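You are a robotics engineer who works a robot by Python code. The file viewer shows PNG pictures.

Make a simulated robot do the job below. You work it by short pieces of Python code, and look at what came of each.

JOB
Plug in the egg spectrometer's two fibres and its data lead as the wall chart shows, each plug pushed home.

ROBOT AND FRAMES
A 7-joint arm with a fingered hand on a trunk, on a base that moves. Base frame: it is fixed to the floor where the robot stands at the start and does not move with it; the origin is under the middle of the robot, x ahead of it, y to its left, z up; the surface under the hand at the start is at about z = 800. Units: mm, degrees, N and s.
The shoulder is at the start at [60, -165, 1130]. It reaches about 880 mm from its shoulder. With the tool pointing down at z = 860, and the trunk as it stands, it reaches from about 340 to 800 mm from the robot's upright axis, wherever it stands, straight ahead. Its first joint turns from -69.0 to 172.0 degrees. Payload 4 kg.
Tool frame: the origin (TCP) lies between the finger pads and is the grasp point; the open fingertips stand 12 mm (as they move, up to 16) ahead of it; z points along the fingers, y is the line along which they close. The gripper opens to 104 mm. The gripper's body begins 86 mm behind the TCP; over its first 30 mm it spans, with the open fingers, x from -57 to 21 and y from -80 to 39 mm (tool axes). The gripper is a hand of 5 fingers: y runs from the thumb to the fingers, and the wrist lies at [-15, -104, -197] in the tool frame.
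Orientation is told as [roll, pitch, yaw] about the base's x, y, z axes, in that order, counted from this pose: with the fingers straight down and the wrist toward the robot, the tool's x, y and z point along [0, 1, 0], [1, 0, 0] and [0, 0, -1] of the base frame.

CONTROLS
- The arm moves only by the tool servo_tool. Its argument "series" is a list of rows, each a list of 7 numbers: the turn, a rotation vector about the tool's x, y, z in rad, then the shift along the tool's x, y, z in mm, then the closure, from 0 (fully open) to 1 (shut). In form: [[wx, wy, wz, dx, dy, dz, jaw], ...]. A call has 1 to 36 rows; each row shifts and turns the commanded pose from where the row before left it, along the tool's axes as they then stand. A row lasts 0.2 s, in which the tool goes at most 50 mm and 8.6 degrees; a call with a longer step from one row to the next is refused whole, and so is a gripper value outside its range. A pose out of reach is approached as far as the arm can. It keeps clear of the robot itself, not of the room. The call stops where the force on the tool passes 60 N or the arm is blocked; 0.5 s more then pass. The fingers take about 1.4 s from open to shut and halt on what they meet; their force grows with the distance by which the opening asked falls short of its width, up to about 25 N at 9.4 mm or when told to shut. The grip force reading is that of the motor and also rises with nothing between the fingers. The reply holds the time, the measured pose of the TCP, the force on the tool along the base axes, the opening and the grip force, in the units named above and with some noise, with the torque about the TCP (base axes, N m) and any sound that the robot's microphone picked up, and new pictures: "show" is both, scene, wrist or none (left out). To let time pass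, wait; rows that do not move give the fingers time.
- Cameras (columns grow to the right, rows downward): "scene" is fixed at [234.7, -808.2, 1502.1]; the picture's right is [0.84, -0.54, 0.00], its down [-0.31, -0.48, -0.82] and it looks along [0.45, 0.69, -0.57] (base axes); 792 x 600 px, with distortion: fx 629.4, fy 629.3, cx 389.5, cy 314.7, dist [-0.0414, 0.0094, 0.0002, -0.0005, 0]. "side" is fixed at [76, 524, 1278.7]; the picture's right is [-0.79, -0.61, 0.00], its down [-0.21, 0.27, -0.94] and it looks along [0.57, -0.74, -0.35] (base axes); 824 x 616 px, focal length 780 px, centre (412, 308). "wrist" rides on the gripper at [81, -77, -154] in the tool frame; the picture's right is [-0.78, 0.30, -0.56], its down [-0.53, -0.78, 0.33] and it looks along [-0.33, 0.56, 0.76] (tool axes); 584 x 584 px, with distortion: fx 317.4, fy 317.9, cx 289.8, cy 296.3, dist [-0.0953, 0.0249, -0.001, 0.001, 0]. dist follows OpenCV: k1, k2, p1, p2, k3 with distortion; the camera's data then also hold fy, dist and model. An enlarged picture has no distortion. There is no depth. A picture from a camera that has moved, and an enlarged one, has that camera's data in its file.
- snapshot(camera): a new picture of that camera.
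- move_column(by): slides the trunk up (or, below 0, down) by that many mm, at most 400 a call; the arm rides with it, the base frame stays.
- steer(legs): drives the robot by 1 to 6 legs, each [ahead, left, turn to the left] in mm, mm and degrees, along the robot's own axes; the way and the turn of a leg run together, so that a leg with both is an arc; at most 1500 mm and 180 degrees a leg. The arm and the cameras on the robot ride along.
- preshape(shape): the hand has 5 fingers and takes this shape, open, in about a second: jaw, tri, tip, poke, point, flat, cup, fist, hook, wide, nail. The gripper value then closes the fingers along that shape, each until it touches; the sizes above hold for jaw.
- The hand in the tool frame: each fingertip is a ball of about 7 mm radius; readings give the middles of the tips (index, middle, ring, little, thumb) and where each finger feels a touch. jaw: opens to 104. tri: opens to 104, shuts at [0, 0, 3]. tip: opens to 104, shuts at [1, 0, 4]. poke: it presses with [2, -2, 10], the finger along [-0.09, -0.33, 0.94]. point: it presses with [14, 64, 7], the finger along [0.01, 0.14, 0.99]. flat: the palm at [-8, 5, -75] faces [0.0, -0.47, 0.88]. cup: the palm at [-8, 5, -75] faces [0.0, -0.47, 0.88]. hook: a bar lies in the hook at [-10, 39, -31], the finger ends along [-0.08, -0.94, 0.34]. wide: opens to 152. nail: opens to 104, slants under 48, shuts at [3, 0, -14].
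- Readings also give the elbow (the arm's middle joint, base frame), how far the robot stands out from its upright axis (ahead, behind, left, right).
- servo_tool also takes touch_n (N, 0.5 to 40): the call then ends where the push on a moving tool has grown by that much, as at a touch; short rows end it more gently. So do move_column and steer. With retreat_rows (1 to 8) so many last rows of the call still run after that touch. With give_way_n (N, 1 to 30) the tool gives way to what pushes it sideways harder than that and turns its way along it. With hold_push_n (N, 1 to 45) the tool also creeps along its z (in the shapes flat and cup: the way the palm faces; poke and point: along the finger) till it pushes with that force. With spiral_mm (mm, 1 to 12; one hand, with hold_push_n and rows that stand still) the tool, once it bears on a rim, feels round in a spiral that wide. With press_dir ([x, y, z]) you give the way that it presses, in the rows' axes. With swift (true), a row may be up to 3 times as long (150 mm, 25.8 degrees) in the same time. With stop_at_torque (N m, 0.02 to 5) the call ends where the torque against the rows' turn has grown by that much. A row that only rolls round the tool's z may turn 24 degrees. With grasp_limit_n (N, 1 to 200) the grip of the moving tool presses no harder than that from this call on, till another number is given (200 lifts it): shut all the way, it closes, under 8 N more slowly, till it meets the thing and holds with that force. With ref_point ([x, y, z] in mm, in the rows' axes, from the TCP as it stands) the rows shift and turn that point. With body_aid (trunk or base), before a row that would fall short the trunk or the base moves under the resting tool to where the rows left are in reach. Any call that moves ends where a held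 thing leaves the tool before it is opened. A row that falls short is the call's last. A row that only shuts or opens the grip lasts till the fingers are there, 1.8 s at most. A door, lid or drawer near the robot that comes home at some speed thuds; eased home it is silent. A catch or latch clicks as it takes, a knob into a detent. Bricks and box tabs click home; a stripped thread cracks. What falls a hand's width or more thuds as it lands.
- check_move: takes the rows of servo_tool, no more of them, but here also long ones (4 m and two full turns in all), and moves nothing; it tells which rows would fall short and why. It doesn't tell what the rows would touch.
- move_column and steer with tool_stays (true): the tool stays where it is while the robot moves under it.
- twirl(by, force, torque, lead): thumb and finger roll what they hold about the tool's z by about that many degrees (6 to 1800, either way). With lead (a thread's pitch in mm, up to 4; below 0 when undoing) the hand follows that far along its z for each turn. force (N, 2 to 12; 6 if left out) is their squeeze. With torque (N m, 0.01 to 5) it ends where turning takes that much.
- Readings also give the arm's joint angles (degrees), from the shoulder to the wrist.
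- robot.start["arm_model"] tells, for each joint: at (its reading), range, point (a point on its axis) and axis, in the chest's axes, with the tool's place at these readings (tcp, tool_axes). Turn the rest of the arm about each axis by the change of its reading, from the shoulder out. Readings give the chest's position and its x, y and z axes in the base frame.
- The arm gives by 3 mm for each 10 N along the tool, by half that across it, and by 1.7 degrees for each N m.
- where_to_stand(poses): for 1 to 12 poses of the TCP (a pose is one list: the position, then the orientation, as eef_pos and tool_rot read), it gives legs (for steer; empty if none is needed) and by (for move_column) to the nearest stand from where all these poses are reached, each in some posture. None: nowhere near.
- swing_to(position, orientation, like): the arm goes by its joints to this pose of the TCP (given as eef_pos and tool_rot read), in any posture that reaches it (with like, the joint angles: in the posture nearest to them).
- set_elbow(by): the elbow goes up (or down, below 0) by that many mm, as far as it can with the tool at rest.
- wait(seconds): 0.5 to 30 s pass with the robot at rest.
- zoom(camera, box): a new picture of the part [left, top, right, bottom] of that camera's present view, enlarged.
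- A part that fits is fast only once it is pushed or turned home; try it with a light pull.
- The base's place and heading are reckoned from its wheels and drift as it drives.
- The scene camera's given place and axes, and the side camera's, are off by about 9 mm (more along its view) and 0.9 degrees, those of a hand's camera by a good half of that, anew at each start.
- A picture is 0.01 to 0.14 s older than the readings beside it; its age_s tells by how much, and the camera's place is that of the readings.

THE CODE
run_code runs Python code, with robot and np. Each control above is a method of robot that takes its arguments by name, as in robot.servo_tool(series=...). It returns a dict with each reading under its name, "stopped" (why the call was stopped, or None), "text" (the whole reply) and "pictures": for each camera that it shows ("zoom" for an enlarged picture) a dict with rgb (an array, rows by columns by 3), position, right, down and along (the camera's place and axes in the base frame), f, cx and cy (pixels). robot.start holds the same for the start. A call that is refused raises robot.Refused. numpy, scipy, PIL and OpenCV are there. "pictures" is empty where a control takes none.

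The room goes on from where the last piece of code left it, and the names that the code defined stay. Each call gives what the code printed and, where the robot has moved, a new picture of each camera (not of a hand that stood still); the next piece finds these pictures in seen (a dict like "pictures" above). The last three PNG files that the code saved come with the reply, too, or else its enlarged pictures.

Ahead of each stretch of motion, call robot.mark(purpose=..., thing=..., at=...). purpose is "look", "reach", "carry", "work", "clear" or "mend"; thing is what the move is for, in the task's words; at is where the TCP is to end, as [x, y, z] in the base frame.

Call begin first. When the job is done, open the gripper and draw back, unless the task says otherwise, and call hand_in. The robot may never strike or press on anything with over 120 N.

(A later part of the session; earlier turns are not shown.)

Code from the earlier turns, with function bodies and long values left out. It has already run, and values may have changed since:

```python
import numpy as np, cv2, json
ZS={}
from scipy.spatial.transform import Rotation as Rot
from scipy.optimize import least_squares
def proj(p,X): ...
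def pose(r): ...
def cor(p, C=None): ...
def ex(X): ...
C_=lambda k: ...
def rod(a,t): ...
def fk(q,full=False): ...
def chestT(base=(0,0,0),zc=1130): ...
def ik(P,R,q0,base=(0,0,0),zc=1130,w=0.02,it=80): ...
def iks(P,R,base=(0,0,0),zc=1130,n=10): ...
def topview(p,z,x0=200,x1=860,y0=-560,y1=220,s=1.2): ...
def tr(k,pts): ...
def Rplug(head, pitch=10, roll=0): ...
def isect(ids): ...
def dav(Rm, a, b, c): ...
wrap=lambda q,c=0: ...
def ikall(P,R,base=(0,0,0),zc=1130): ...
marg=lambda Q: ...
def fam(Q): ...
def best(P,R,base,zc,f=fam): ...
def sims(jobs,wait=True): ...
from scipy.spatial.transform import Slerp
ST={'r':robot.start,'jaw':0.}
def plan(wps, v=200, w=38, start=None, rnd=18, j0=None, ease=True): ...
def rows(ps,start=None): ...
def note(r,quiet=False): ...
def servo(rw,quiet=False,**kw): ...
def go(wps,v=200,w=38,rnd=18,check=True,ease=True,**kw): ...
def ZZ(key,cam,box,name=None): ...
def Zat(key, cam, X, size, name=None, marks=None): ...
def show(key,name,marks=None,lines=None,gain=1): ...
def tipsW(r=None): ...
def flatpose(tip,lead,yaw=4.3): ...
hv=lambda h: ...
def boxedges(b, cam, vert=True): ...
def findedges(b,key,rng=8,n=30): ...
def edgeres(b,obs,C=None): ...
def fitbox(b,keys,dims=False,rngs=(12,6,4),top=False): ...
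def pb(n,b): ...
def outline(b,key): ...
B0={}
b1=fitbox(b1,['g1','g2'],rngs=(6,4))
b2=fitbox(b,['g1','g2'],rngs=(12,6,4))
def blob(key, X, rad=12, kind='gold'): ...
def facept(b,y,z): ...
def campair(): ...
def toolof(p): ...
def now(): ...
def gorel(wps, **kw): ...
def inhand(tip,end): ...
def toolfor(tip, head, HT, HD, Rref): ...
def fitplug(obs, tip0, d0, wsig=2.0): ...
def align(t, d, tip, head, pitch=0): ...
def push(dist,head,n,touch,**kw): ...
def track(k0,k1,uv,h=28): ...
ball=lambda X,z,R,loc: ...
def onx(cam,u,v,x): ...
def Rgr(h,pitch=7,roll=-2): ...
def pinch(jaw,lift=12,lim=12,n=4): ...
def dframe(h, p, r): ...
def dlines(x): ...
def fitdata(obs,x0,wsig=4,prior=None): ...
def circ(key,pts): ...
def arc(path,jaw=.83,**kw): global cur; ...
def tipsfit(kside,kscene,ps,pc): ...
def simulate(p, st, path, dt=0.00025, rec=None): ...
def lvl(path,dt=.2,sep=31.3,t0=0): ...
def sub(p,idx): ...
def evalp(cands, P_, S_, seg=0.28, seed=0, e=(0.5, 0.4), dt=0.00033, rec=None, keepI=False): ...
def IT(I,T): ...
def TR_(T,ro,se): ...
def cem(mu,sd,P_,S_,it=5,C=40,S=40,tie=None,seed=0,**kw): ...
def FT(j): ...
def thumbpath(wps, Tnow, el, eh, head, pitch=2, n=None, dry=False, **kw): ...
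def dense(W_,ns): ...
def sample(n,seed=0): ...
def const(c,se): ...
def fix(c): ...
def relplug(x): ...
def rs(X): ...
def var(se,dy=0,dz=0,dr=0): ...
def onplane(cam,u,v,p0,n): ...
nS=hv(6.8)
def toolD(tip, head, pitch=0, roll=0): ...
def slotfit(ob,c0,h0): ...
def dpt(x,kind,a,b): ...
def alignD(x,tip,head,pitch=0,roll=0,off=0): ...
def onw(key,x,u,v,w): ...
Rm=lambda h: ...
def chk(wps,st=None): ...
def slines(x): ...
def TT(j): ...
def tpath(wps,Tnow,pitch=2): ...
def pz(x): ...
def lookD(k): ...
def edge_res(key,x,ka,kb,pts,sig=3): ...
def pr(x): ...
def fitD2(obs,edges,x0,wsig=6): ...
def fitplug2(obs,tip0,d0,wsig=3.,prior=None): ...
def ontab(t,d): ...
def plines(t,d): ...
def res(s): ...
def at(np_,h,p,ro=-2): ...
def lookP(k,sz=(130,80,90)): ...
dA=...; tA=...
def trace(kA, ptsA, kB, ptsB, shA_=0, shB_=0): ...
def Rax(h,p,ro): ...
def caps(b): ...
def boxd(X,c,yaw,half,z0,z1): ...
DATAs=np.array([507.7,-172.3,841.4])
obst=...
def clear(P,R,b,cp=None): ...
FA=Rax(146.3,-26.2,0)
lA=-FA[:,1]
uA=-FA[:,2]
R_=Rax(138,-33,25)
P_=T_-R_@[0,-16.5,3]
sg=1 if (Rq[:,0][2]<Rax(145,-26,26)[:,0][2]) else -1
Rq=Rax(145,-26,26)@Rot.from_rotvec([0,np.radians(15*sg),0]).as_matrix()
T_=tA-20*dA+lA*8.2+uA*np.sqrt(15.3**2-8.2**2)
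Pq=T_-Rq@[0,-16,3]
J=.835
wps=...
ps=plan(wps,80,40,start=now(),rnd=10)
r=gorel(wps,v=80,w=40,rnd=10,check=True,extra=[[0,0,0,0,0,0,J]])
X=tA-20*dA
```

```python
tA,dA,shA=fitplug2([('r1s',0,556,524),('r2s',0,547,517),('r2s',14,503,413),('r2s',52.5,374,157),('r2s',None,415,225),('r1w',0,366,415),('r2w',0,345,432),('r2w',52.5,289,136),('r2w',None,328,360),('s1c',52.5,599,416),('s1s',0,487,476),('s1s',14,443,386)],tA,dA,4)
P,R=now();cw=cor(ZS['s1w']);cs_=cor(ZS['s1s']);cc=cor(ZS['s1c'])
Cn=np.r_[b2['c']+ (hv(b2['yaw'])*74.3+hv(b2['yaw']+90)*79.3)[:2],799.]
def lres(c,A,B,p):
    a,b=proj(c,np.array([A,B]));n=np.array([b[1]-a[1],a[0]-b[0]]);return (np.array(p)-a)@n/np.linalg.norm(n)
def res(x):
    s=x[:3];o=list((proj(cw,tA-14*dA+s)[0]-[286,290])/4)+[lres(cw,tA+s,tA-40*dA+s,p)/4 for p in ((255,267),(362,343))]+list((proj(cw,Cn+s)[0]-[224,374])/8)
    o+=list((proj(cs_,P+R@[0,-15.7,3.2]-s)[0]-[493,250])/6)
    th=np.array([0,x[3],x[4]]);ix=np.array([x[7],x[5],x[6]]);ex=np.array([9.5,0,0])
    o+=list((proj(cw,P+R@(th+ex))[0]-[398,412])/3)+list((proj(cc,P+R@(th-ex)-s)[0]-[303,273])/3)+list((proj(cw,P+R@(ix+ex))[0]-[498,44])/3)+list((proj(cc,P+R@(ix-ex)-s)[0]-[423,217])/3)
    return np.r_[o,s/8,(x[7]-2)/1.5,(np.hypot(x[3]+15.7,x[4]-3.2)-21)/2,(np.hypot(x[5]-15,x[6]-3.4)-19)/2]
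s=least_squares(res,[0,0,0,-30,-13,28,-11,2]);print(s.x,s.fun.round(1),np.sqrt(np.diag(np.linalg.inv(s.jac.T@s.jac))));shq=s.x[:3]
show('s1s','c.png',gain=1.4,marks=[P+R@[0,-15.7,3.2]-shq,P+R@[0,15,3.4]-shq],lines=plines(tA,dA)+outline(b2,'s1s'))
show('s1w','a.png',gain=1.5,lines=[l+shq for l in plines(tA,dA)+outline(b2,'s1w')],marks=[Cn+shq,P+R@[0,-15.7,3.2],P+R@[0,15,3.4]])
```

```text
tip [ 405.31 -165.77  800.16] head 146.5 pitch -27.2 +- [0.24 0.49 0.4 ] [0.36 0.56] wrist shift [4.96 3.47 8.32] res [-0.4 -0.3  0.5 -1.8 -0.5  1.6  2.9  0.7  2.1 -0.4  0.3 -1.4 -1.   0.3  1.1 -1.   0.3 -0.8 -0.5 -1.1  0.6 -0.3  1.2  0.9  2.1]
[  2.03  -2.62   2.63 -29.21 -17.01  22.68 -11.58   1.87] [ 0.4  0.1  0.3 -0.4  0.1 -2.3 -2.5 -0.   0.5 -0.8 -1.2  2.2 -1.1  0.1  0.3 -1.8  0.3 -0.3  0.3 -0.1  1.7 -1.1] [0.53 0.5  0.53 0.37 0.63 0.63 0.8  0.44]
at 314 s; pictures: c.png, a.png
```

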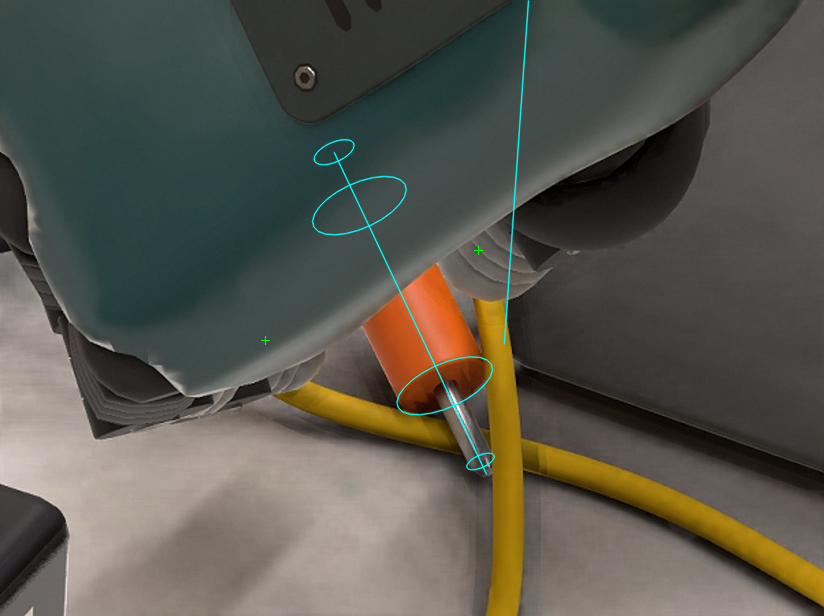

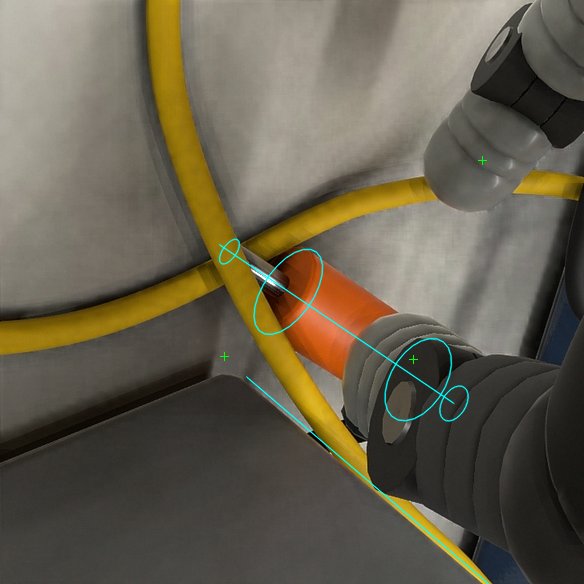

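```python
shq=np.array([2.6,-2.6,2.6]);FA=Rax(146.5,-27,0);lA=-FA[:,1];uA=-FA[:,2]
T_=tA-20*dA+lA*8.3+uA*np.sqrt(15.0**2-8.3**2);P,R=now();Pq=T_-Rq@[0,-15.7,3.2]+shq;print(T_,clear(Pq-shq,Rq,15.5),FA.T@(Pq-shq+Rq@[0,15,3.4]-tA),R.T@(Pq-P))
r=gorel([(Pq-Rq[:,2]*12,Rq,J),(Pq,Rq,J)],v=16,w=15,rnd=3,touch_n=2.2,check=True,extra=[[0,0,0,0,0,0,J]]);print(r['fingertips'][0],r['fingertips'][4],now()[0],Pq)
X=tA-20*dA
Zat('s2w','wrist',X,130);show('s2w','a.png',gain=1.6,lines=[l+shq for l in plines(tA,dA)])
Zat('s2s','side',X+[0,5,8],100);show('s2s','c.png',gain=1.4)
Zat('s2c','scene',X+[0,25,25],110);show('s2c','b.png',gain=1.3)
```

```text
[ 410.83 -179.38  820.44] {'stage': (np.float64(1.1), 'th_d'), 'spec': (np.float64(47.9), 'lit'), 'B2': (np.float64(29.2), 'ring'), 'table': (np.float64(0.6), 'ix_d'), 'light': (np.float64(87.0), 'ix_p')} [-20.45  19.04   1.39] [ 0.91 -1.7  23.58]
t 316.4 stop: None pos [419.8, -168.3, 817.2] rot [-43.4, 23.1, 43.0] F [0.3, 0.1, 1.0] open 16.2 grip 2.5 q [89.2, 29.7, -134.5, 104.3, -150.6, 62.1, -137.7] zc 1240.8
    touch: [[1.2, 5.8, 6.2], -, -, -, -] | joints allow a turn about the tool's z of: [350.0, -20.0]
[0.2, 11.8, 2.6] [0.3, -11.8, 2.0] [ 421.58 -167.81  816.73] [ 423.16 -169.92  818.99]
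at 317 s; pictures: scene, wrist, side, a.png, c.png, b.png
```

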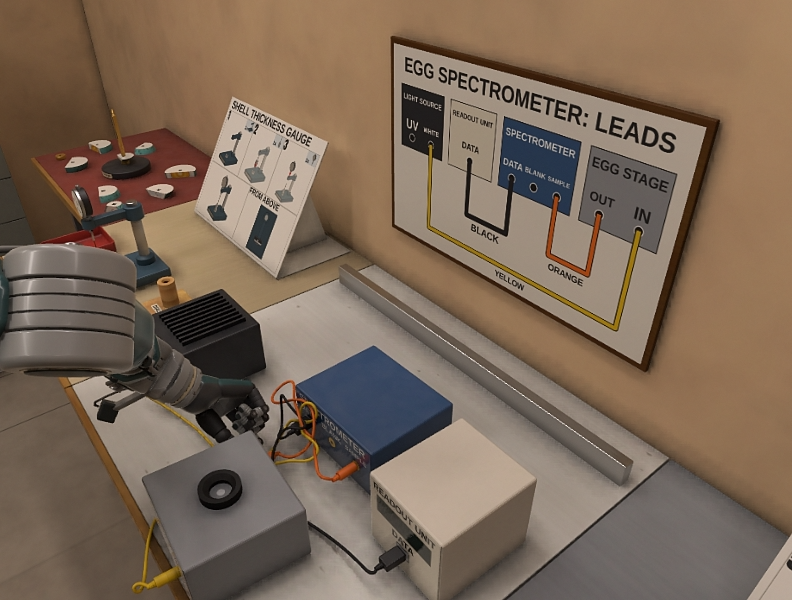

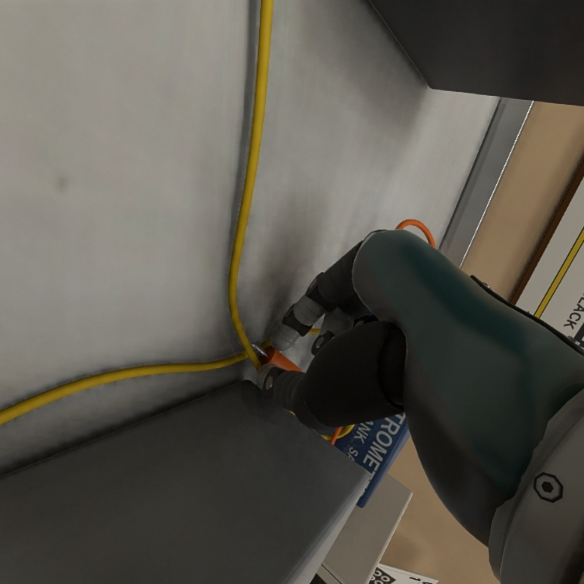

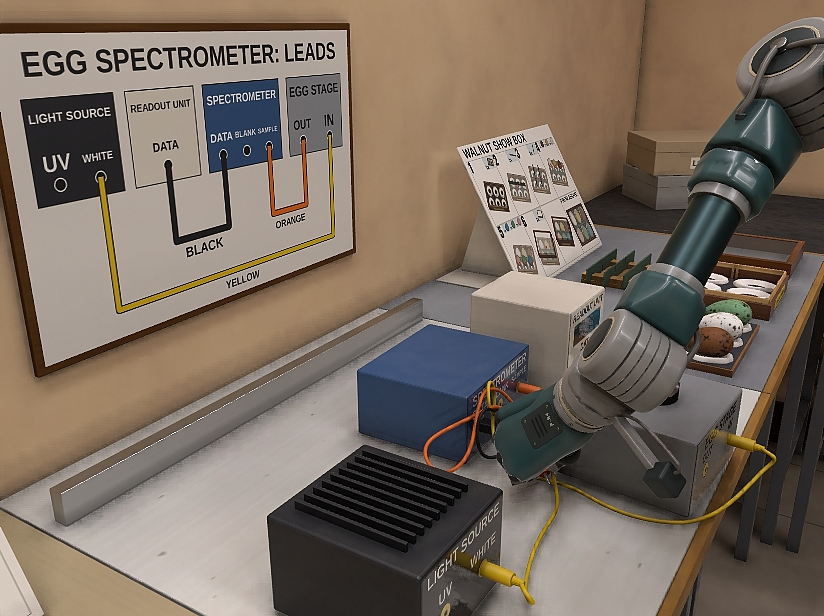

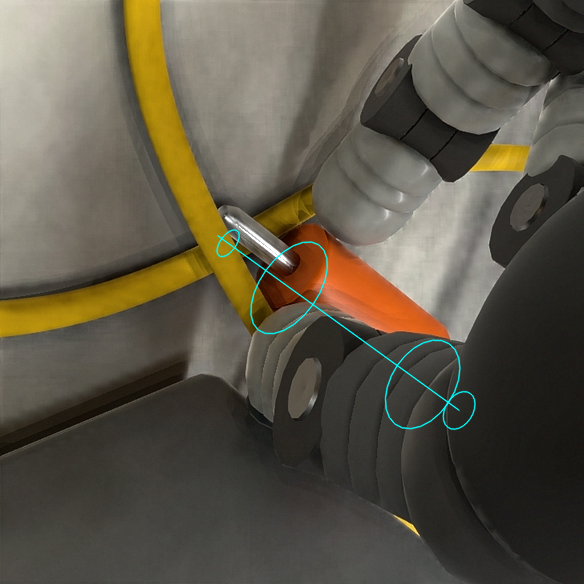

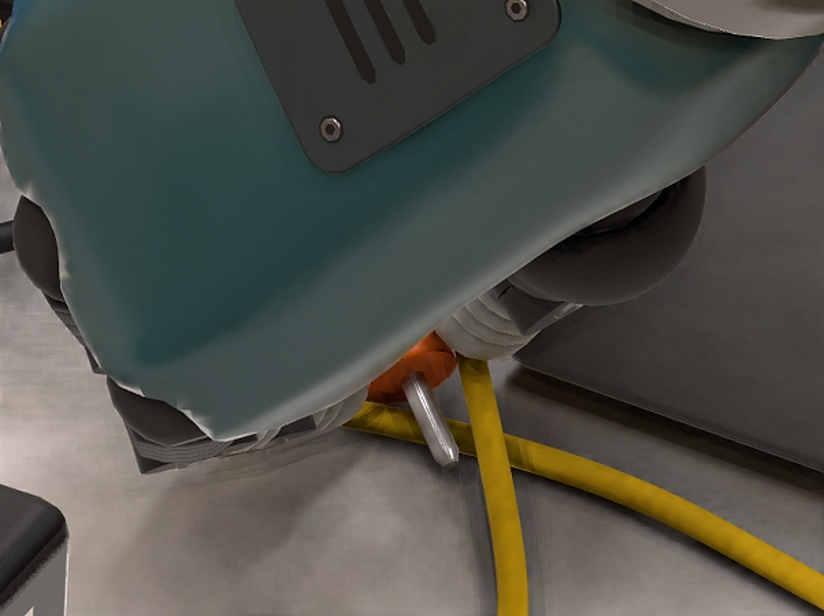

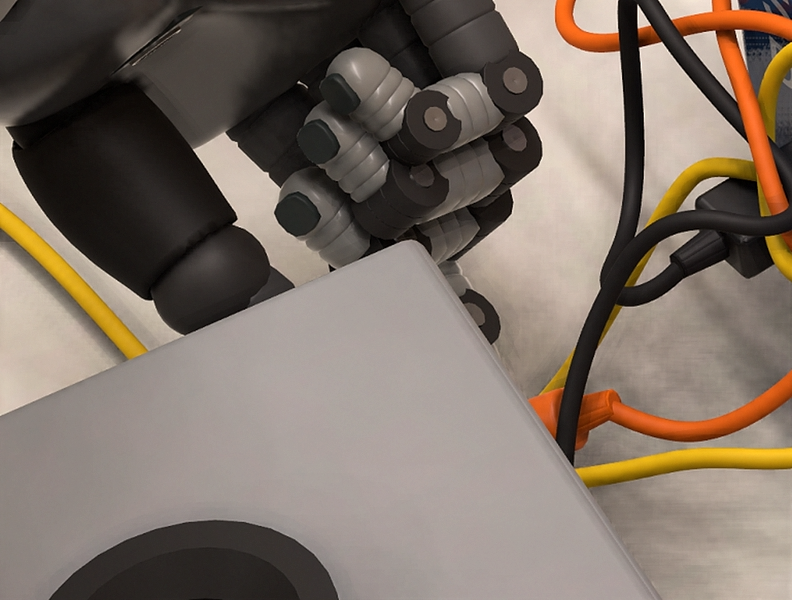

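```python
t7,d7,sh7=fitplug2([('s2s',0,452,467),('s2s',14,413,377),('s2c',52.5,616,405),('s2w',0,221,207),('s2w',14,294,264),('s2w',None,400,335)],tA,dA,4,lambda t,d:[])
P,R=now();cw=cor(ZS['s2w']);cs_=cor(ZS['s2s']);cc=cor(ZS['s2c'])
print('thumb hinge/ball from wrist',R.T@(onplane(cw,305,388,P+R@[9.5,0,0],R[:,0])-P),R.T@(onplane(cw,362,192,P,R[:,0])-P),R.T@(onplane(cw,305,355,P,R[:,0])-P))
h7=np.degrees(np.arctan2(d7[1],d7[0]));F7=Rax(h7,np.degrees(np.arcsin(d7[2])),0)
for s_ in (shq,sh7):
    for b in (11.8,15.4):
        T_=P-s_+R@[0,-b,2.5];I_=P-s_+R@[0,b,3];print(s_,b,'thumb',T_,F7.T@(T_-t7),'index',I_,F7.T@(I_-t7))
show('s2s','c.png',gain=1.4,marks=[P+R@[0,-11.8,2]-shq,P+R@[0,11.8,2.6]-shq],lines=plines(t7,d7))
show('s2w','a.png',gain=1.6,lines=[l+sh7 for l in plines(t7,d7)],marks=[P+R@[0,-11.8,2],P+R@[0,11.8,2.6],P+R@[0,-15.7,3],P+R@[0,15,3.4]])
```

```text
tip [ 410.97 -167.38  797.97] head 146.8 pitch -31.6 +- [0.84 1.53 1.27] [0.52 2.64] wrist shift [-0.19  1.05  2.03] res [ 0.6  0.7  0.4 -0.1  1.2 -1.4  0.4  0.2  0.6 -1.5 -1.3 -0.   0.3  0.5]
thumb hinge/ball from wrist [  9.5  -24.66 -16.17] [ 0.   12.98  6.68] [ -0.   -12.46   6.42]
[ 2.6 -2.6  2.6] 11.8 thumb [ 411.63 -174.24  817.12] [-13.7   -5.38 -14.06] index [ 427.61 -159.77  807.5 ] [-13.32  15.47  -3.01]
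[ 2.6 -2.6  2.6] 15.4 thumb [ 409.21 -176.5   818.53] [-13.77  -8.6  -15.67] index [ 430.03 -157.51  806.09] [-13.24  18.69  -1.39]
[-0.19  1.05  2.03] 11.8 thumb [ 414.42 -177.89  817.69] [-17.69  -6.91 -12.27] index [ 430.41 -163.42  808.08] [-17.3   13.95  -1.22]
[-0.19  1.05  2.03] 15.4 thumb [ 412.   -180.14  819.11] [-17.76 -10.12 -13.89] index [ 432.82 -161.16  806.66] [-17.23  17.17   0.39]
at 317 s; pictures: c.png, a.png
```

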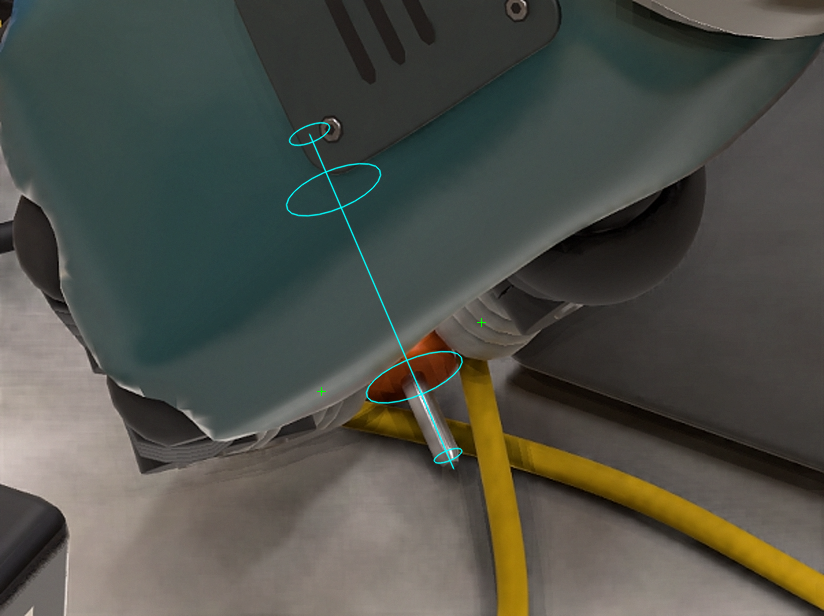

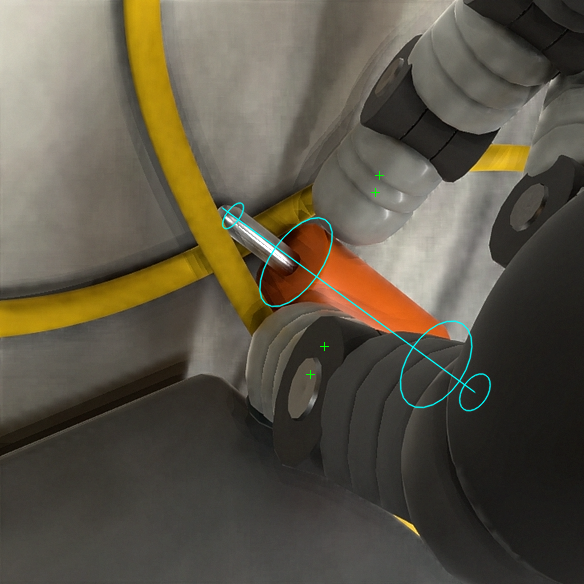

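```python
t7,d7,sh7=fitplug2([('s2s',0,452,467),('s2s',14,413,377),('s2c',52.5,616,405),('s2w',0,221,207),('s2w',14,294,264),('s2w',None,400,335)],tA,dA,4,lambda t,d:[(t[2]-800.6)/.3])
h7=np.degrees(np.arctan2(d7[1],d7[0]));p7=np.degrees(np.arcsin(d7[2]));F7=Rax(h7,p7,0);P,R=now()
sm=(shq+sh7)/2
print('now thumb',F7.T@(P-sm+R@[0,-11.8,2]-t7),'index',F7.T@(P-sm+R@[0,11.8,2.6]-t7))
R2=Rax(h7-1,p7,19)@Rot.from_rotvec([0,np.radians(14*sg),0]).as_matrix()
T_=t7-23*d7-F7[:,1]*10.8-F7[:,2]*10.3;P2=T_-R2@[0,-15.4,3]+sm
print(T_,clear(P2-sm,R2,15.4),'index',P2-sm+R2@[0,15,3.4],F7.T@(P2-sm+R2@[0,15,3.4]-t7),P2-P)
```

```text
tip [ 409.42 -164.49  800.46] head 146.7 pitch -26.5 +- [0.27 0.44 0.29] [0.47 0.83] wrist shift [-2.74  0.84  2.79] res [ 1.2 -0.6 -0.3  0.8  0.7 -1.4  0.9  0.4  0.1 -1.9 -1.5 -0.7  0.2  0.7 -0.5]
now thumb [-16.54  -6.69 -10.64] index [-17.14  14.13   0.47]
[ 416.87 -182.3   819.93] {'stage': (np.float64(-3.9), 'th_ip'), 'spec': (np.float64(47.7), 'ring'), 'B2': (np.float64(25.7), 'ring'), 'table': (np.float64(3.2), 'ix_d'), 'light': (np.float64(93.8), 'ix_p')} index [ 436.84 -161.27  810.78] [-23.54  17.73   0.19] [ 4.33 -2.88  3.53]
at 317 s; pictures: none, as the robot has not moved
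```

```python
best=[]
for s_ in (20,21,22):
  for ro in (24,27):
    for off in (8,9):
      for dh in (0,-5):
        R2=Rax(h7+dh,p7,ro)@Rot.from_rotvec([0,np.radians(15*sg),0]).as_matrix()
        T_=t7-s_*d7-F7[:,1]*off-F7[:,2]*np.sqrt(15**2-off**2);P2=T_-R2@[0,-15.4,3];c_=clear(P2,R2,15.4)
        print(s_,ro,off,dh,c_['stage'],c_['table'][0],F7.T@(P2+R2@[0,15,3.4]-t7),P2+sm-P)
print(clear(P-sm,R,11.8))
```

```text
20 24 8 0 (np.float64(2.3), 'th_d') 1.8 [-20.1   19.61   0.03] [2.83 1.15 3.09]
20 24 8 -5 (np.float64(2.3), 'th_d') 1.8 [-22.24  19.01   1.09] [3.86 0.31 3.09]
20 24 9 0 (np.float64(1.3), 'th_d') 1.2 [-20.1   18.61   0.72] [2.54 0.15 2.48]
20 24 9 -5 (np.float64(1.3), 'th_d') 1.2 [-22.24  18.01   1.78] [ 3.57 -0.69  2.48]
20 27 8 0 (np.float64(2.3), 'th_d') 0.5 [-20.1   18.91   1.46] [3.01 0.78 2.38]
20 27 8 -5 (np.float64(2.3), 'th_d') 0.5 [-22.18  18.25   2.49] [ 4.01 -0.07  2.38]
20 27 9 0 (np.float64(1.3), 'th_d') -0.1 [-20.1   17.91   2.15] [ 2.72 -0.22  1.77]
20 27 9 -5 (np.float64(1.3), 'th_d') -0.1 [-22.18  17.25   3.18] [ 3.72 -1.08  1.77]
21 24 8 0 (np.float64(1.8), 'th_d') 2.3 [-21.1   19.61   0.03] [3.58 0.66 3.54]
21 24 8 -5 (np.float64(1.8), 'th_d') 2.3 [-23.24  19.01   1.09] [ 4.61 -0.18  3.54]
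21 24 9 0 (np.float64(0.8), 'th_d') 1.6 [-21.1   18.61   0.72] [ 3.29 -0.34  2.92]
21 24 9 -5 (np.float64(0.8), 'th_d') 1.6 [-23.24  18.01   1.78] [ 4.32 -1.18  2.92]
21 27 8 0 (np.float64(1.8), 'th_d') 1.0 [-21.1   18.91   1.46] [3.76 0.29 2.83]
21 27 8 -5 (np.float64(1.8), 'th_d') 1.0 [-23.18  18.25   2.49] [ 4.76 -0.56  2.83]
21 27 9 0 (np.float64(0.8), 'th_d') 0.3 [-21.1   17.91   2.15] [ 3.47 -0.71  2.21]
21 27 9 -5 (np.float64(0.8), 'th_d') 0.3 [-23.18  17.25   3.18] [ 4.47 -1.57  2.21]
22 24 8 0 (np.float64(1.3), 'th_d') 2.7 [-22.1   19.61   0.03] [4.33 0.17 3.99]
22 24 8 -5 (np.float64(1.3), 'th_d') 2.7 [-24.24  19.01   1.09] [ 5.36 -0.67  3.99]
22 24 9 0 (np.float64(0.3), 'th_d') 2.1 [-22.1   18.61   0.72] [ 4.04 -0.83  3.37]
22 24 9 -5 (np.float64(0.3), 'th_d') 2.1 [-24.24  18.01   1.78] [ 5.07 -1.68  3.37]
22 27 8 0 (np.float64(1.3), 'th_d') 1.4 [-22.1   18.91   1.46] [ 4.51 -0.2   3.28]
22 27 8 -5 (np.float64(1.3), 'th_d') 1.4 [-24.18  18.25   2.49] [ 5.51 -1.05  3.28]
22 27 9 0 (np.float64(0.3), 'th_d') 0.8 [-22.1   17.91   2.15] [ 4.22 -1.2   2.66]
22 27 9 -5 (np.float64(0.3), 'th_d') 0.8 [-24.18  17.25   3.18] [ 5.22 -2.06  2.66]
{'stage': (np.float64(3.9), 'th_d'), 'spec': (np.float64(47.0), 'lit'), 'B2': (np.float64(27.8), 'lit'), 'table': (np.float64(-0.3), 'ix_d'), 'light': (np.float64(86.7), 'ix_p')}
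at 317 s; pictures: none, as the robot has not moved
```

```python
P,R=now();print(P,R,obst)
Zat('r0w','wrist',P,200);show('r0w','a.png',gain=1.4,lines=plines(t7+sm,d7))
Zat('r0c','scene',[420,-160,820],260);show('r0c','b.png',gain=1.3)
Zat('r0s','side',[420,-160,820],300);show('r0s','c.png',gain=1.4)
```

```text
[ 421.5  -167.69  816.75] [[-0.69  0.67  0.26]
 [ 0.35  0.63 -0.7 ]
 [-0.63 -0.39 -0.67]] {'stage': (array([ 341.22, -268.83]), np.float64(0.12834610049609826), array([75., 80.]), 790, 890), 'spec': (array([ 590.25, -218.81]), np.float64(6.668641973064036), array([75., 90.]), 790, 890), 'B2': (array([ 488.34, -174.61]), 6.8, (19.5, 9), 836, 847), 'light': (array([438.89,  83.12]), np.float64(5.121750474022851), array([74.47, 71.61]), 790, 906)}
at 317 s; pictures: a.png, b.png, c.png
```

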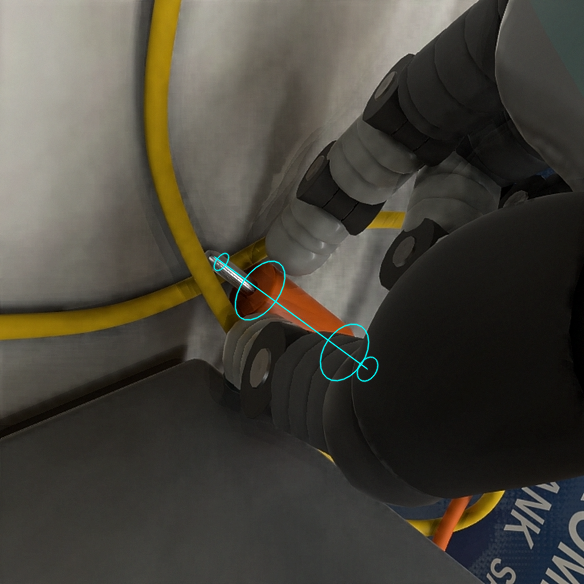

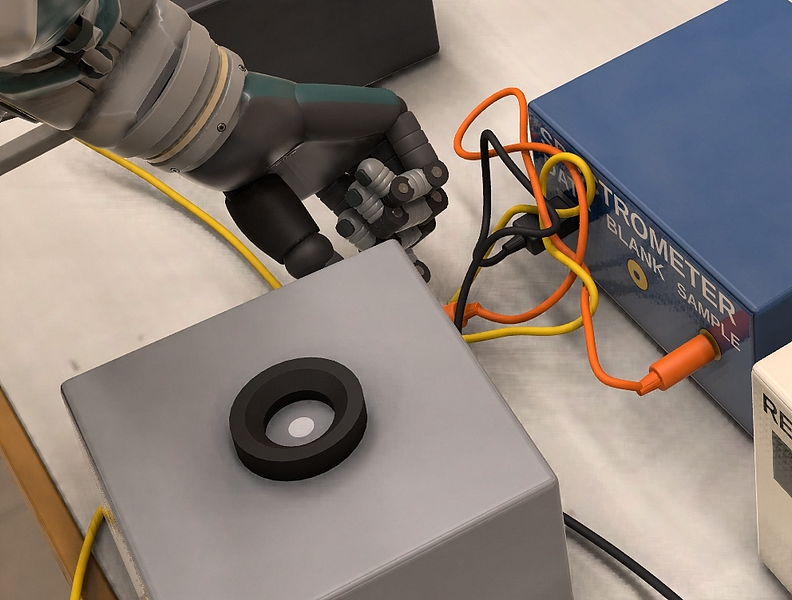

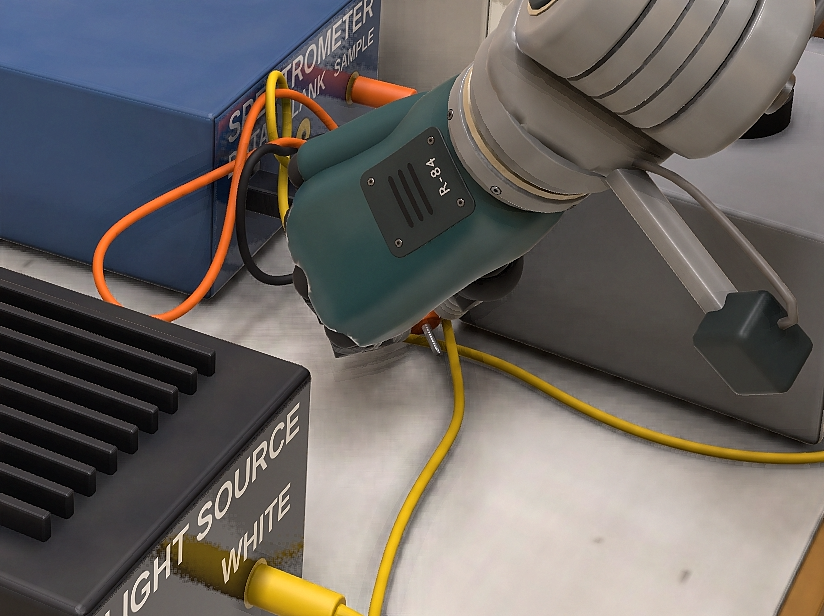

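```python
P,R=now()
def rel(X): 
    q=F7.T@(X-sm-t7);return np.round([-q[0],q[1],q[2]],1)
print(F7[:,0],F7[:,1],F7[:,2])
for dP in [(0,0,0),(3.8,-.2,2.9),(5,0,3),(6,0,3.5),(6,1,3)]:
    Pn=P+dP
    print(dP,'ix',rel(Pn+R@[.2,11.8,2.6]),'th',rel(Pn+R@[.3,-11.8,2]),'mid',rel(Pn+R@[.2,0,2.3]),clear(Pn-sm,R,12))
print(R.T@d7)
```

```text
[-0.75  0.49 -0.45] [0.55 0.84 0.  ] [ 0.37 -0.24 -0.9 ]
(0, 0, 0) ix [16.9 14.1  0.5] th [ 16.3  -6.7 -10.6] mid [16.6  3.7 -5. ] {'stage': (np.float64(3.7), 'th_d'), 'spec': (np.float64(47.0), 'lit'), 'B2': (np.float64(27.8), 'lit'), 'table': (np.float64(-0.4), 'ix_d'), 'light': (np.float64(86.7), 'ix_p')}
(3.8, -0.2, 2.9) ix [21.2 16.  -0.6] th [ 20.5  -4.8 -11.7] mid [20.9  5.6 -6.2] {'stage': (np.float64(3.7), 'th_d'), 'spec': (np.float64(43.3), 'lit'), 'B2': (np.float64(26.8), 'ring'), 'table': (np.float64(2.5), 'ix_d'), 'light': (np.float64(87.2), 'ix_p')}
(5, 0, 3) ix [22.  16.9 -0.3] th [ 21.3  -4.  -11.4] mid [21.7  6.4 -5.9] {'stage': (np.float64(4.2), 'th_d'), 'spec': (np.float64(42.1), 'lit'), 'B2': (np.float64(26.4), 'ring'), 'table': (np.float64(2.6), 'ix_d'), 'light': (np.float64(87.1), 'ix_p')}
(6, 0, 3.5) ix [23.  17.4 -0.4] th [ 22.3  -3.4 -11.5] mid [22.7  7.  -5.9] {'stage': (np.float64(4.4), 'th_d'), 'spec': (np.float64(41.1), 'lit'), 'B2': (np.float64(25.9), 'ring'), 'table': (np.float64(3.1), 'ix_d'), 'light': (np.float64(87.2), 'ix_p')}
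(6, 1, 3) ix [22.3 18.2 -0.2] th [ 21.6  -2.6 -11.3] mid [22.   7.8 -5.7] {'stage': (np.float64(5.3), 'th_d'), 'spec': (np.float64(41.2), 'lit'), 'B2': (np.float64(26.7), 'ring'), 'table': (np.float64(2.6), 'ix_d'), 'light': (np.float64(86.2), 'ix_p')}
[ 0.97 -0.02 -0.24]
at 317 s; pictures: none, as the robot has not moved
```

```python
P,R=now();Pt=P-sm
# plug axis refined by the index's touch
Xa=Pt+R@[2.2,-.1,9.7];e=(Xa-t7);e=e-(e@d7)*d7;print('touch says axis is off by',e)
t8=t7+.6*e
from scipy.optimize import minimize
def cl(Pn,Rn,b=14.5):
    return {k:v[0] for k,v in clear(Pn,Rn,b).items()}
def clr(P,R,b):
    o={}
    for n_,(A,B,r_) in caps(b).items():
        X=P+(np.array(A)+np.linspace(0,1,9)[:,None]*(np.array(B)-A))@R.T
        for k,v in obst.items(): o[k]=min(o.get(k,99),boxd(X,*v).min()-r_)
        o['table']=min(o.get('table',99),X[:,2].min()-r_-799)
    return o
def mk(x,s,off):
    Rn=Rot.from_rotvec(np.radians(x)).as_matrix()@R
    zz=Rn[:,2]-(Rn[:,2]@d7)*d7;zz/=np.linalg.norm(zz)
    return t8-s*d7-off*zz-Rn@[0,0,3],Rn
for off in (0,2.5,4):
  for s in (20,24,28,32):
    def f(x):
        Pn,Rn=mk(x,s,off);c=clr(Pn,Rn,14.5);yaw=np.degrees(np.arcsin(Rn[:,1]@d7))
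        return -min(c['stage'],c['table']+.5,c['B2']-8,3)+.002*(x@x)+.05*max(0,abs(yaw)-10)**2
    best=min((minimize(f,x0,method='Nelder-Mead',options=dict(maxiter=250,initial_simplex=np.r_[[x0],x0+8*np.eye(3)])) for x0 in (np.zeros(3),-15*d7,15*d7)),key=lambda o:o.fun)
    Pn,Rn=mk(best.x,s,off);print(off,s,best.x.round(0),'about axis %.0f'%(best.x@d7),(Pn-Pt).round(1),{k:round(v,1) for k,v in clr(Pn,Rn,14.5).items()},'yaw %.0f'%np.degrees(np.arcsin(Rn[:,1]@d7)),chk([(Pn+sm,Rn)])[:60])
```

```text
touch says axis is off by [ 0.75 -0.29 -1.58]
0 20 [ 3. -8. -6.] about axis -3 [ 2.4 -5.6 -3.6] {'stage': np.float64(-2.5), 'spec': np.float64(48.1), 'B2': np.float64(20.7), 'light': np.float64(93.6), 'table': np.float64(-3.0)} yaw -11 every row is in reach
fingertips at the last pose, as now be
0 24 [ -5.  -3. -11.] about axis 7 [ 5.8 -7.3 -2.1] {'stage': np.float64(-2.8), 'spec': np.float64(34.7), 'B2': np.float64(15.6), 'light': np.float64(77.7), 'table': np.float64(-3.3)} yaw -11 every row is in reach
fingertips at the last pose, as now be
0 28 [ -5.   5. -17.] about axis 14 [ 9.3 -9.2 -0.2] {'stage': np.float64(-2.5), 'spec': np.float64(15.6), 'B2': np.float64(6.1), 'light': np.float64(80.3), 'table': np.float64(-3.0)} yaw -10 every row is in reach
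fingertips at the last pose, as now be
0 32 [ -8.   4. -16.] about axis 15 [ 12.2 -11.1   1.4] {'stage': np.float64(-1.9), 'spec': np.float64(15.6), 'B2': np.float64(6.1), 'light': np.float64(74.0), 'table': np.float64(-2.4)} yaw -10 every row is in reach
fingertips at the last pose, as now be
2.5 20 [ 2. -8. -7.] about axis -2 [ 2.3 -4.  -1.7] {'stage': np.float64(-0.8), 'spec': np.float64(47.4), 'B2': np.float64(22.1), 'light': np.float64(91.3), 'table': np.float64(-1.3)} yaw -11 every row is in reach
fingertips at the last pose, as now be
2.5 24 [ -5.  -3. -11.] about axis 7 [ 5.9 -5.5 -0.3] {'stage': np.float64(-1.1), 'spec': np.float64(35.3), 'B2': np.float64(17.4), 'light': np.float64(75.8), 'table': np.float64(-1.6)} yaw -11 every row is in reach
fingertips at the last pose, as now be
2.5 28 [ -5.   5. -17.] about axis 14 [ 9.6 -7.4  1.4] {'stage': np.float64(-0.8), 'spec': np.float64(16.4), 'B2': np.float64(7.9), 'light': np.float64(78.5), 'table': np.float64(-1.3)} yaw -11 every row is in reach
fingertips at the last pose, as now be
2.5 32 [ -8.   4. -16.] about axis 15 [12.5 -9.2  3. ] {'stage': np.float64(-0.3), 'spec': np.float64(15.8), 'B2': np.float64(7.7), 'light': np.float64(73.6), 'table': np.float64(-0.8)} yaw -10 every row is in reach
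fingertips at the last pose, as now be
4 20 [ 1. -7. -7.] about axis -1 [ 2.2 -3.1 -0.5] {'stage': np.float64(0.2), 'spec': np.float64(47.0), 'B2': np.float64(23.0), 'light': np.float64(90.0), 'table': np.float64(-0.3)} yaw -11 every row is in reach
fingertips at the last pose, as now be
4 24 [ -5.  -3. -11.] about axis 8 [ 5.9 -4.5  0.8] {'stage': np.float64(-0.0), 'spec': np.float64(35.7), 'B2': np.float64(18.4), 'light': np.float64(74.7), 'table': np.float64(-0.5)} yaw -11 every row is in reach
fingertips at the last pose, as now be
4 28 [ -5.   5. -17.] about axis 14 [ 9.7 -6.3  2.4] {'stage': np.float64(0.2), 'spec': np.float64(17.2), 'B2': np.float64(9.2), 'light': np.float64(77.5), 'table': np.float64(-0.3)} yaw -11 every row is in reach
fingertips at the last pose, as now be
4 32 [ -8.   4. -16.] about axis 15 [12.7 -8.1  4. ] {'stage': np.float64(0.7), 'spec': np.float64(15.8), 'B2': np.float64(8.7), 'light': np.float64(72.9), 'table': np.float64(0.2)} yaw -10 every row is in reach
fingertips at the last pose, as now be
at 317 s; pictures: scene, wrist, side
```

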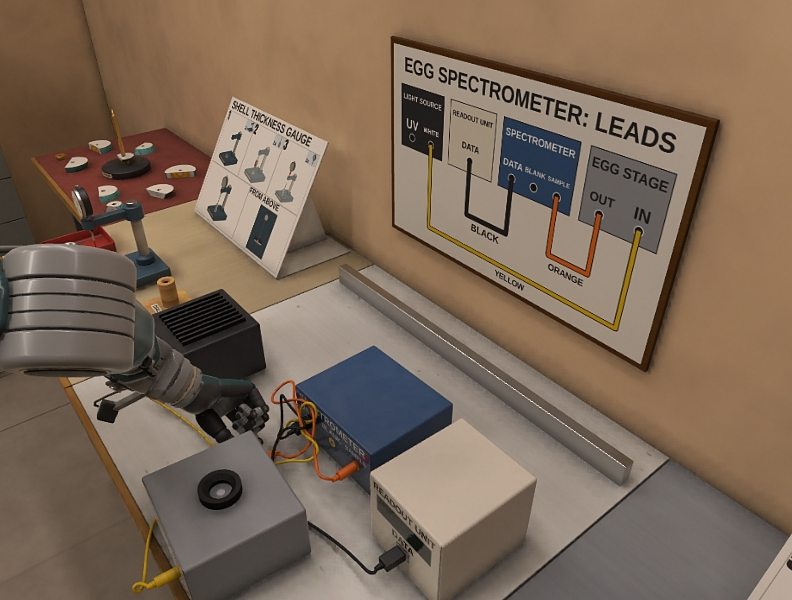

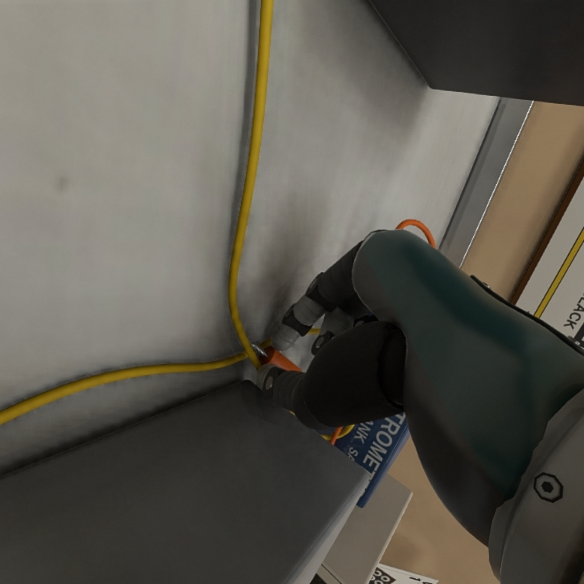

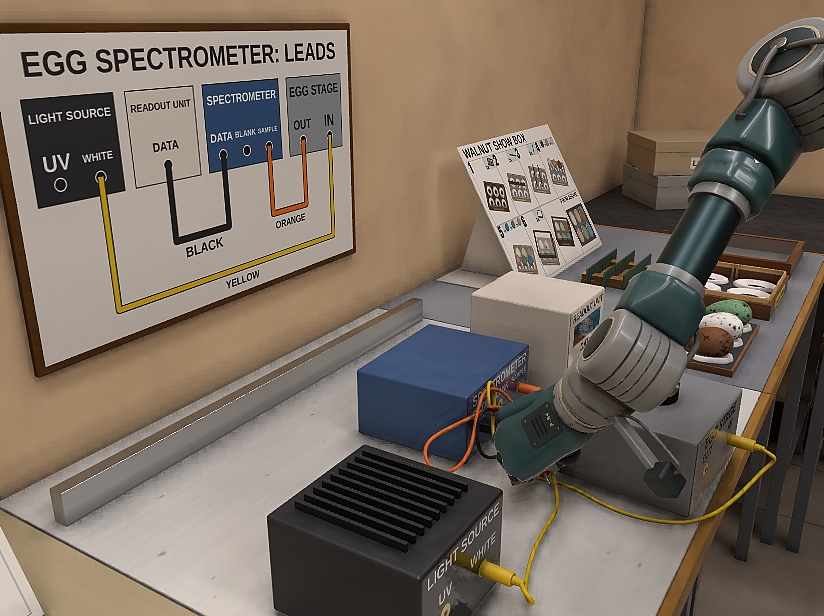

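```python
Pn,Rn=mk(np.array([-2,-5,-9.]),22.5,4.2);Pn=Pn+Rn[:,1]*.5
print(Pn-Pt,clear(Pn,Rn,15.3))
robot.mark(purpose='reach',thing='orange fibre plug for the egg stage',at=list(map(float,Pn)))
st=now();Pg=Pn+sm
ps=[(st[0],st[1],.805)]+[(st[0]+(Pg-st[0])*k,Slerp([0,1],Rot.from_matrix([st[1],Rn]))(k).as_matrix(),.805) for k in (.1,.3,.5,.7,.87,1)]
r=servo(rows(ps,start=st),touch_n=3.5);print(r['fingertips'],r.get('touch'));P,R=now();print(P-Pg)
Zat('r1w','wrist',P,130);show('r1w','a.png',gain=1.4,lines=plines(t7+sm,d7))
Zat('r1s','side',[420,-160,820],120);show('r1s','c.png',gain=1.4)
```

```text
[ 4.85 -3.63  0.35] {'stage': (np.float64(-0.2), 'th_d'), 'spec': (np.float64(40.6), 'lit'), 'B2': (np.float64(20.0), 'ring'), 'table': (np.float64(-0.5), 'ix_d'), 'light': (np.float64(83.0), 'heel')}
t 319.2 stop: stopped in row 5: the force on the tool changed by as much as was asked; the commanded pose now lies on the row's line, as far along as the tool got pos [422.0, -166.1, 819.5] rot [-44.5, 22.4, 40.7] F [0.2, 0.5, 2.3] open 21.2 grip 0.0 q [87.2, 30.6, -131.3, 104.4, -151.3, 65.7, -138.2] zc 1237.5
    touch: [-, -, -, -, [-4.7, -18.8, 11.5]] | joints allow a turn about the tool's z of: [330.0, -30.0] | stopped in row 5: the force on the tool changed by as much as was asked; the commanded pose now lies on the row's line, as far along as the tool got
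[[-0.3, 18.2, 3.6], [-8.5, -2.8, -46.9], [-25.3, -6.8, -55.4], [-35.4, -7.5, -62.2], [0.9, -17.8, 3.2]] [None, None, None, None, [-4.7, -18.8, 11.5]]
[-4.9   3.37  1.66]
at 319 s; pictures: scene, wrist, side, a.png, c.png
```

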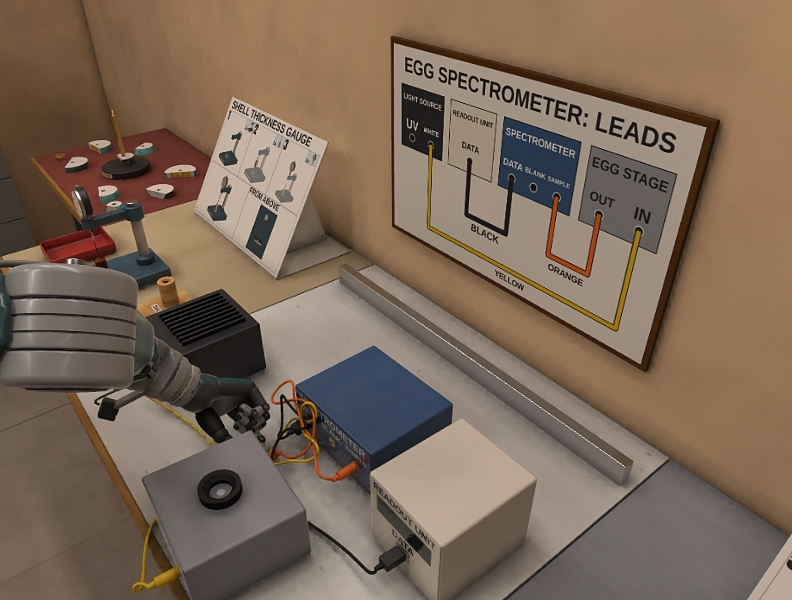

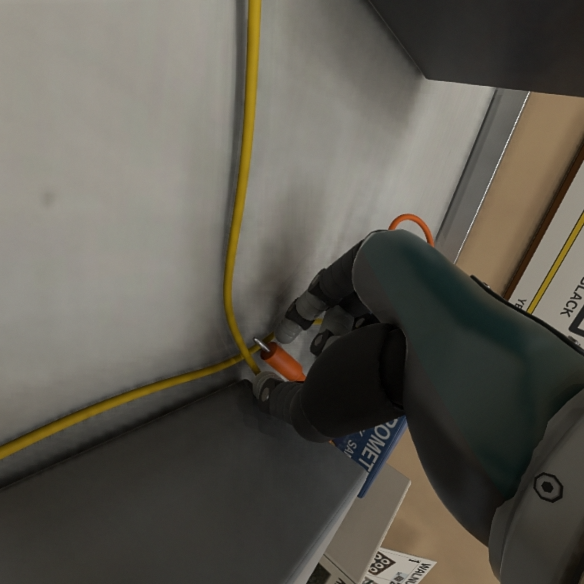

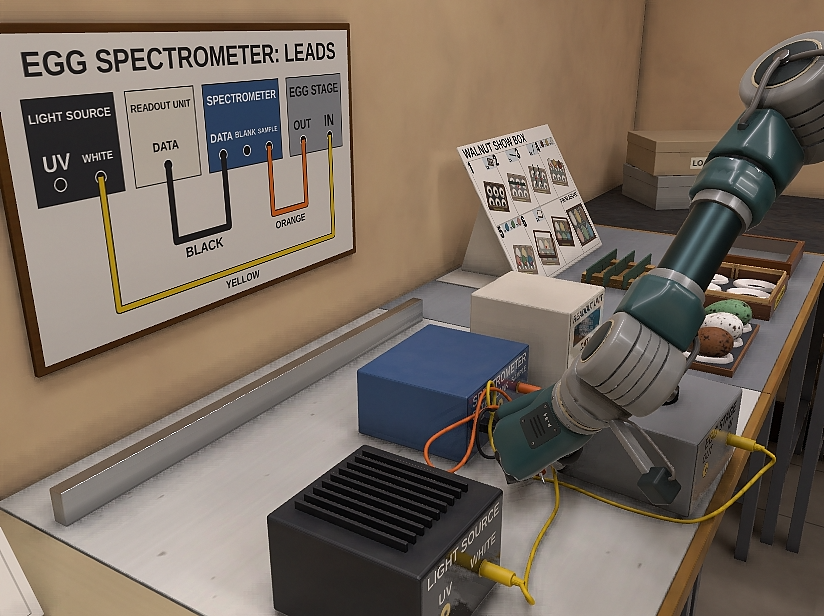

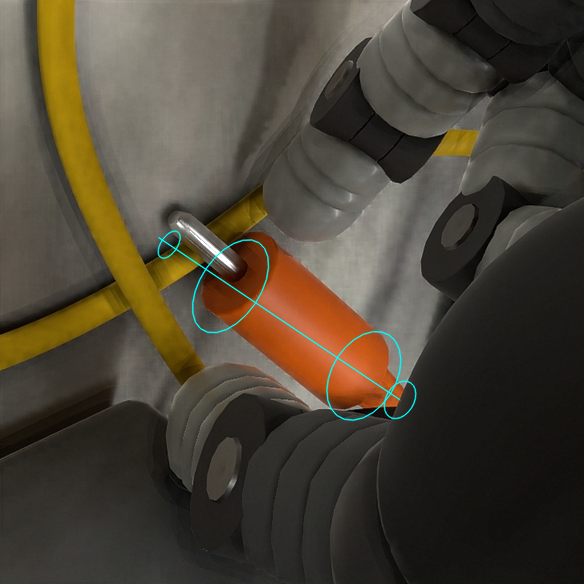

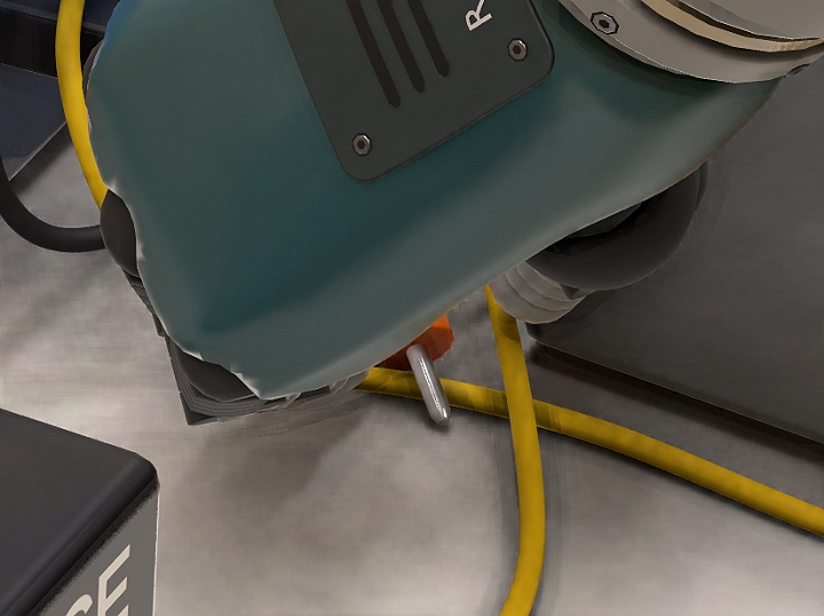

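```python
obs=[('r1w',2,179,220),('r1w',14,237,273),('r1w',43.5,368,380),('r1s',2,441,414),('r1s',14,417,352)]
t9,d9,sh9=fitplug2(obs,t7,d7,wsig=3.,prior=lambda t,d:[(t[2]-2*d[2]-801.3)/.7])
show('r1w','a.png',gain=1.4,lines=plines(t9+sh9,d9));show('r1s','c.png',gain=1.4,lines=plines(t9,d9))
P,R=now()
for s in (0,14,22,30,43.5): print(s,R.T@(t9+sh9-s*d9-P))
print(P-sh9+R@[-4.7,-18.8,11.5],P-sh9+R@[.9,-17.8,3.2],P-sh9+R@[-.3,18.2,3.6])
```

```text
tip [ 414.27 -160.9   800.27] head 141.3 pitch -30.4 +- [0.56 1.03 0.7 ] [0.61 1.34] wrist shift [-2.4  -2.16  1.66] res [ 0.   0.9  0.2 -1.1 -0.2  0.1 -0.2  1.   0.3 -1.  -0.8 -0.7  0.6 -0. ]
0 [19.1   2.68  5.18]
14 [5.46 2.03 8.26]
22 [-2.34  1.67 10.02]
30 [-10.13   1.3   11.78]
43.5 [-23.29   0.67  14.75]
[ 416.68 -186.98  819.81] [ 411.56 -178.43  821.24] [ 437.71 -157.53  807.94]
at 319 s; pictures: a.png, c.png
```

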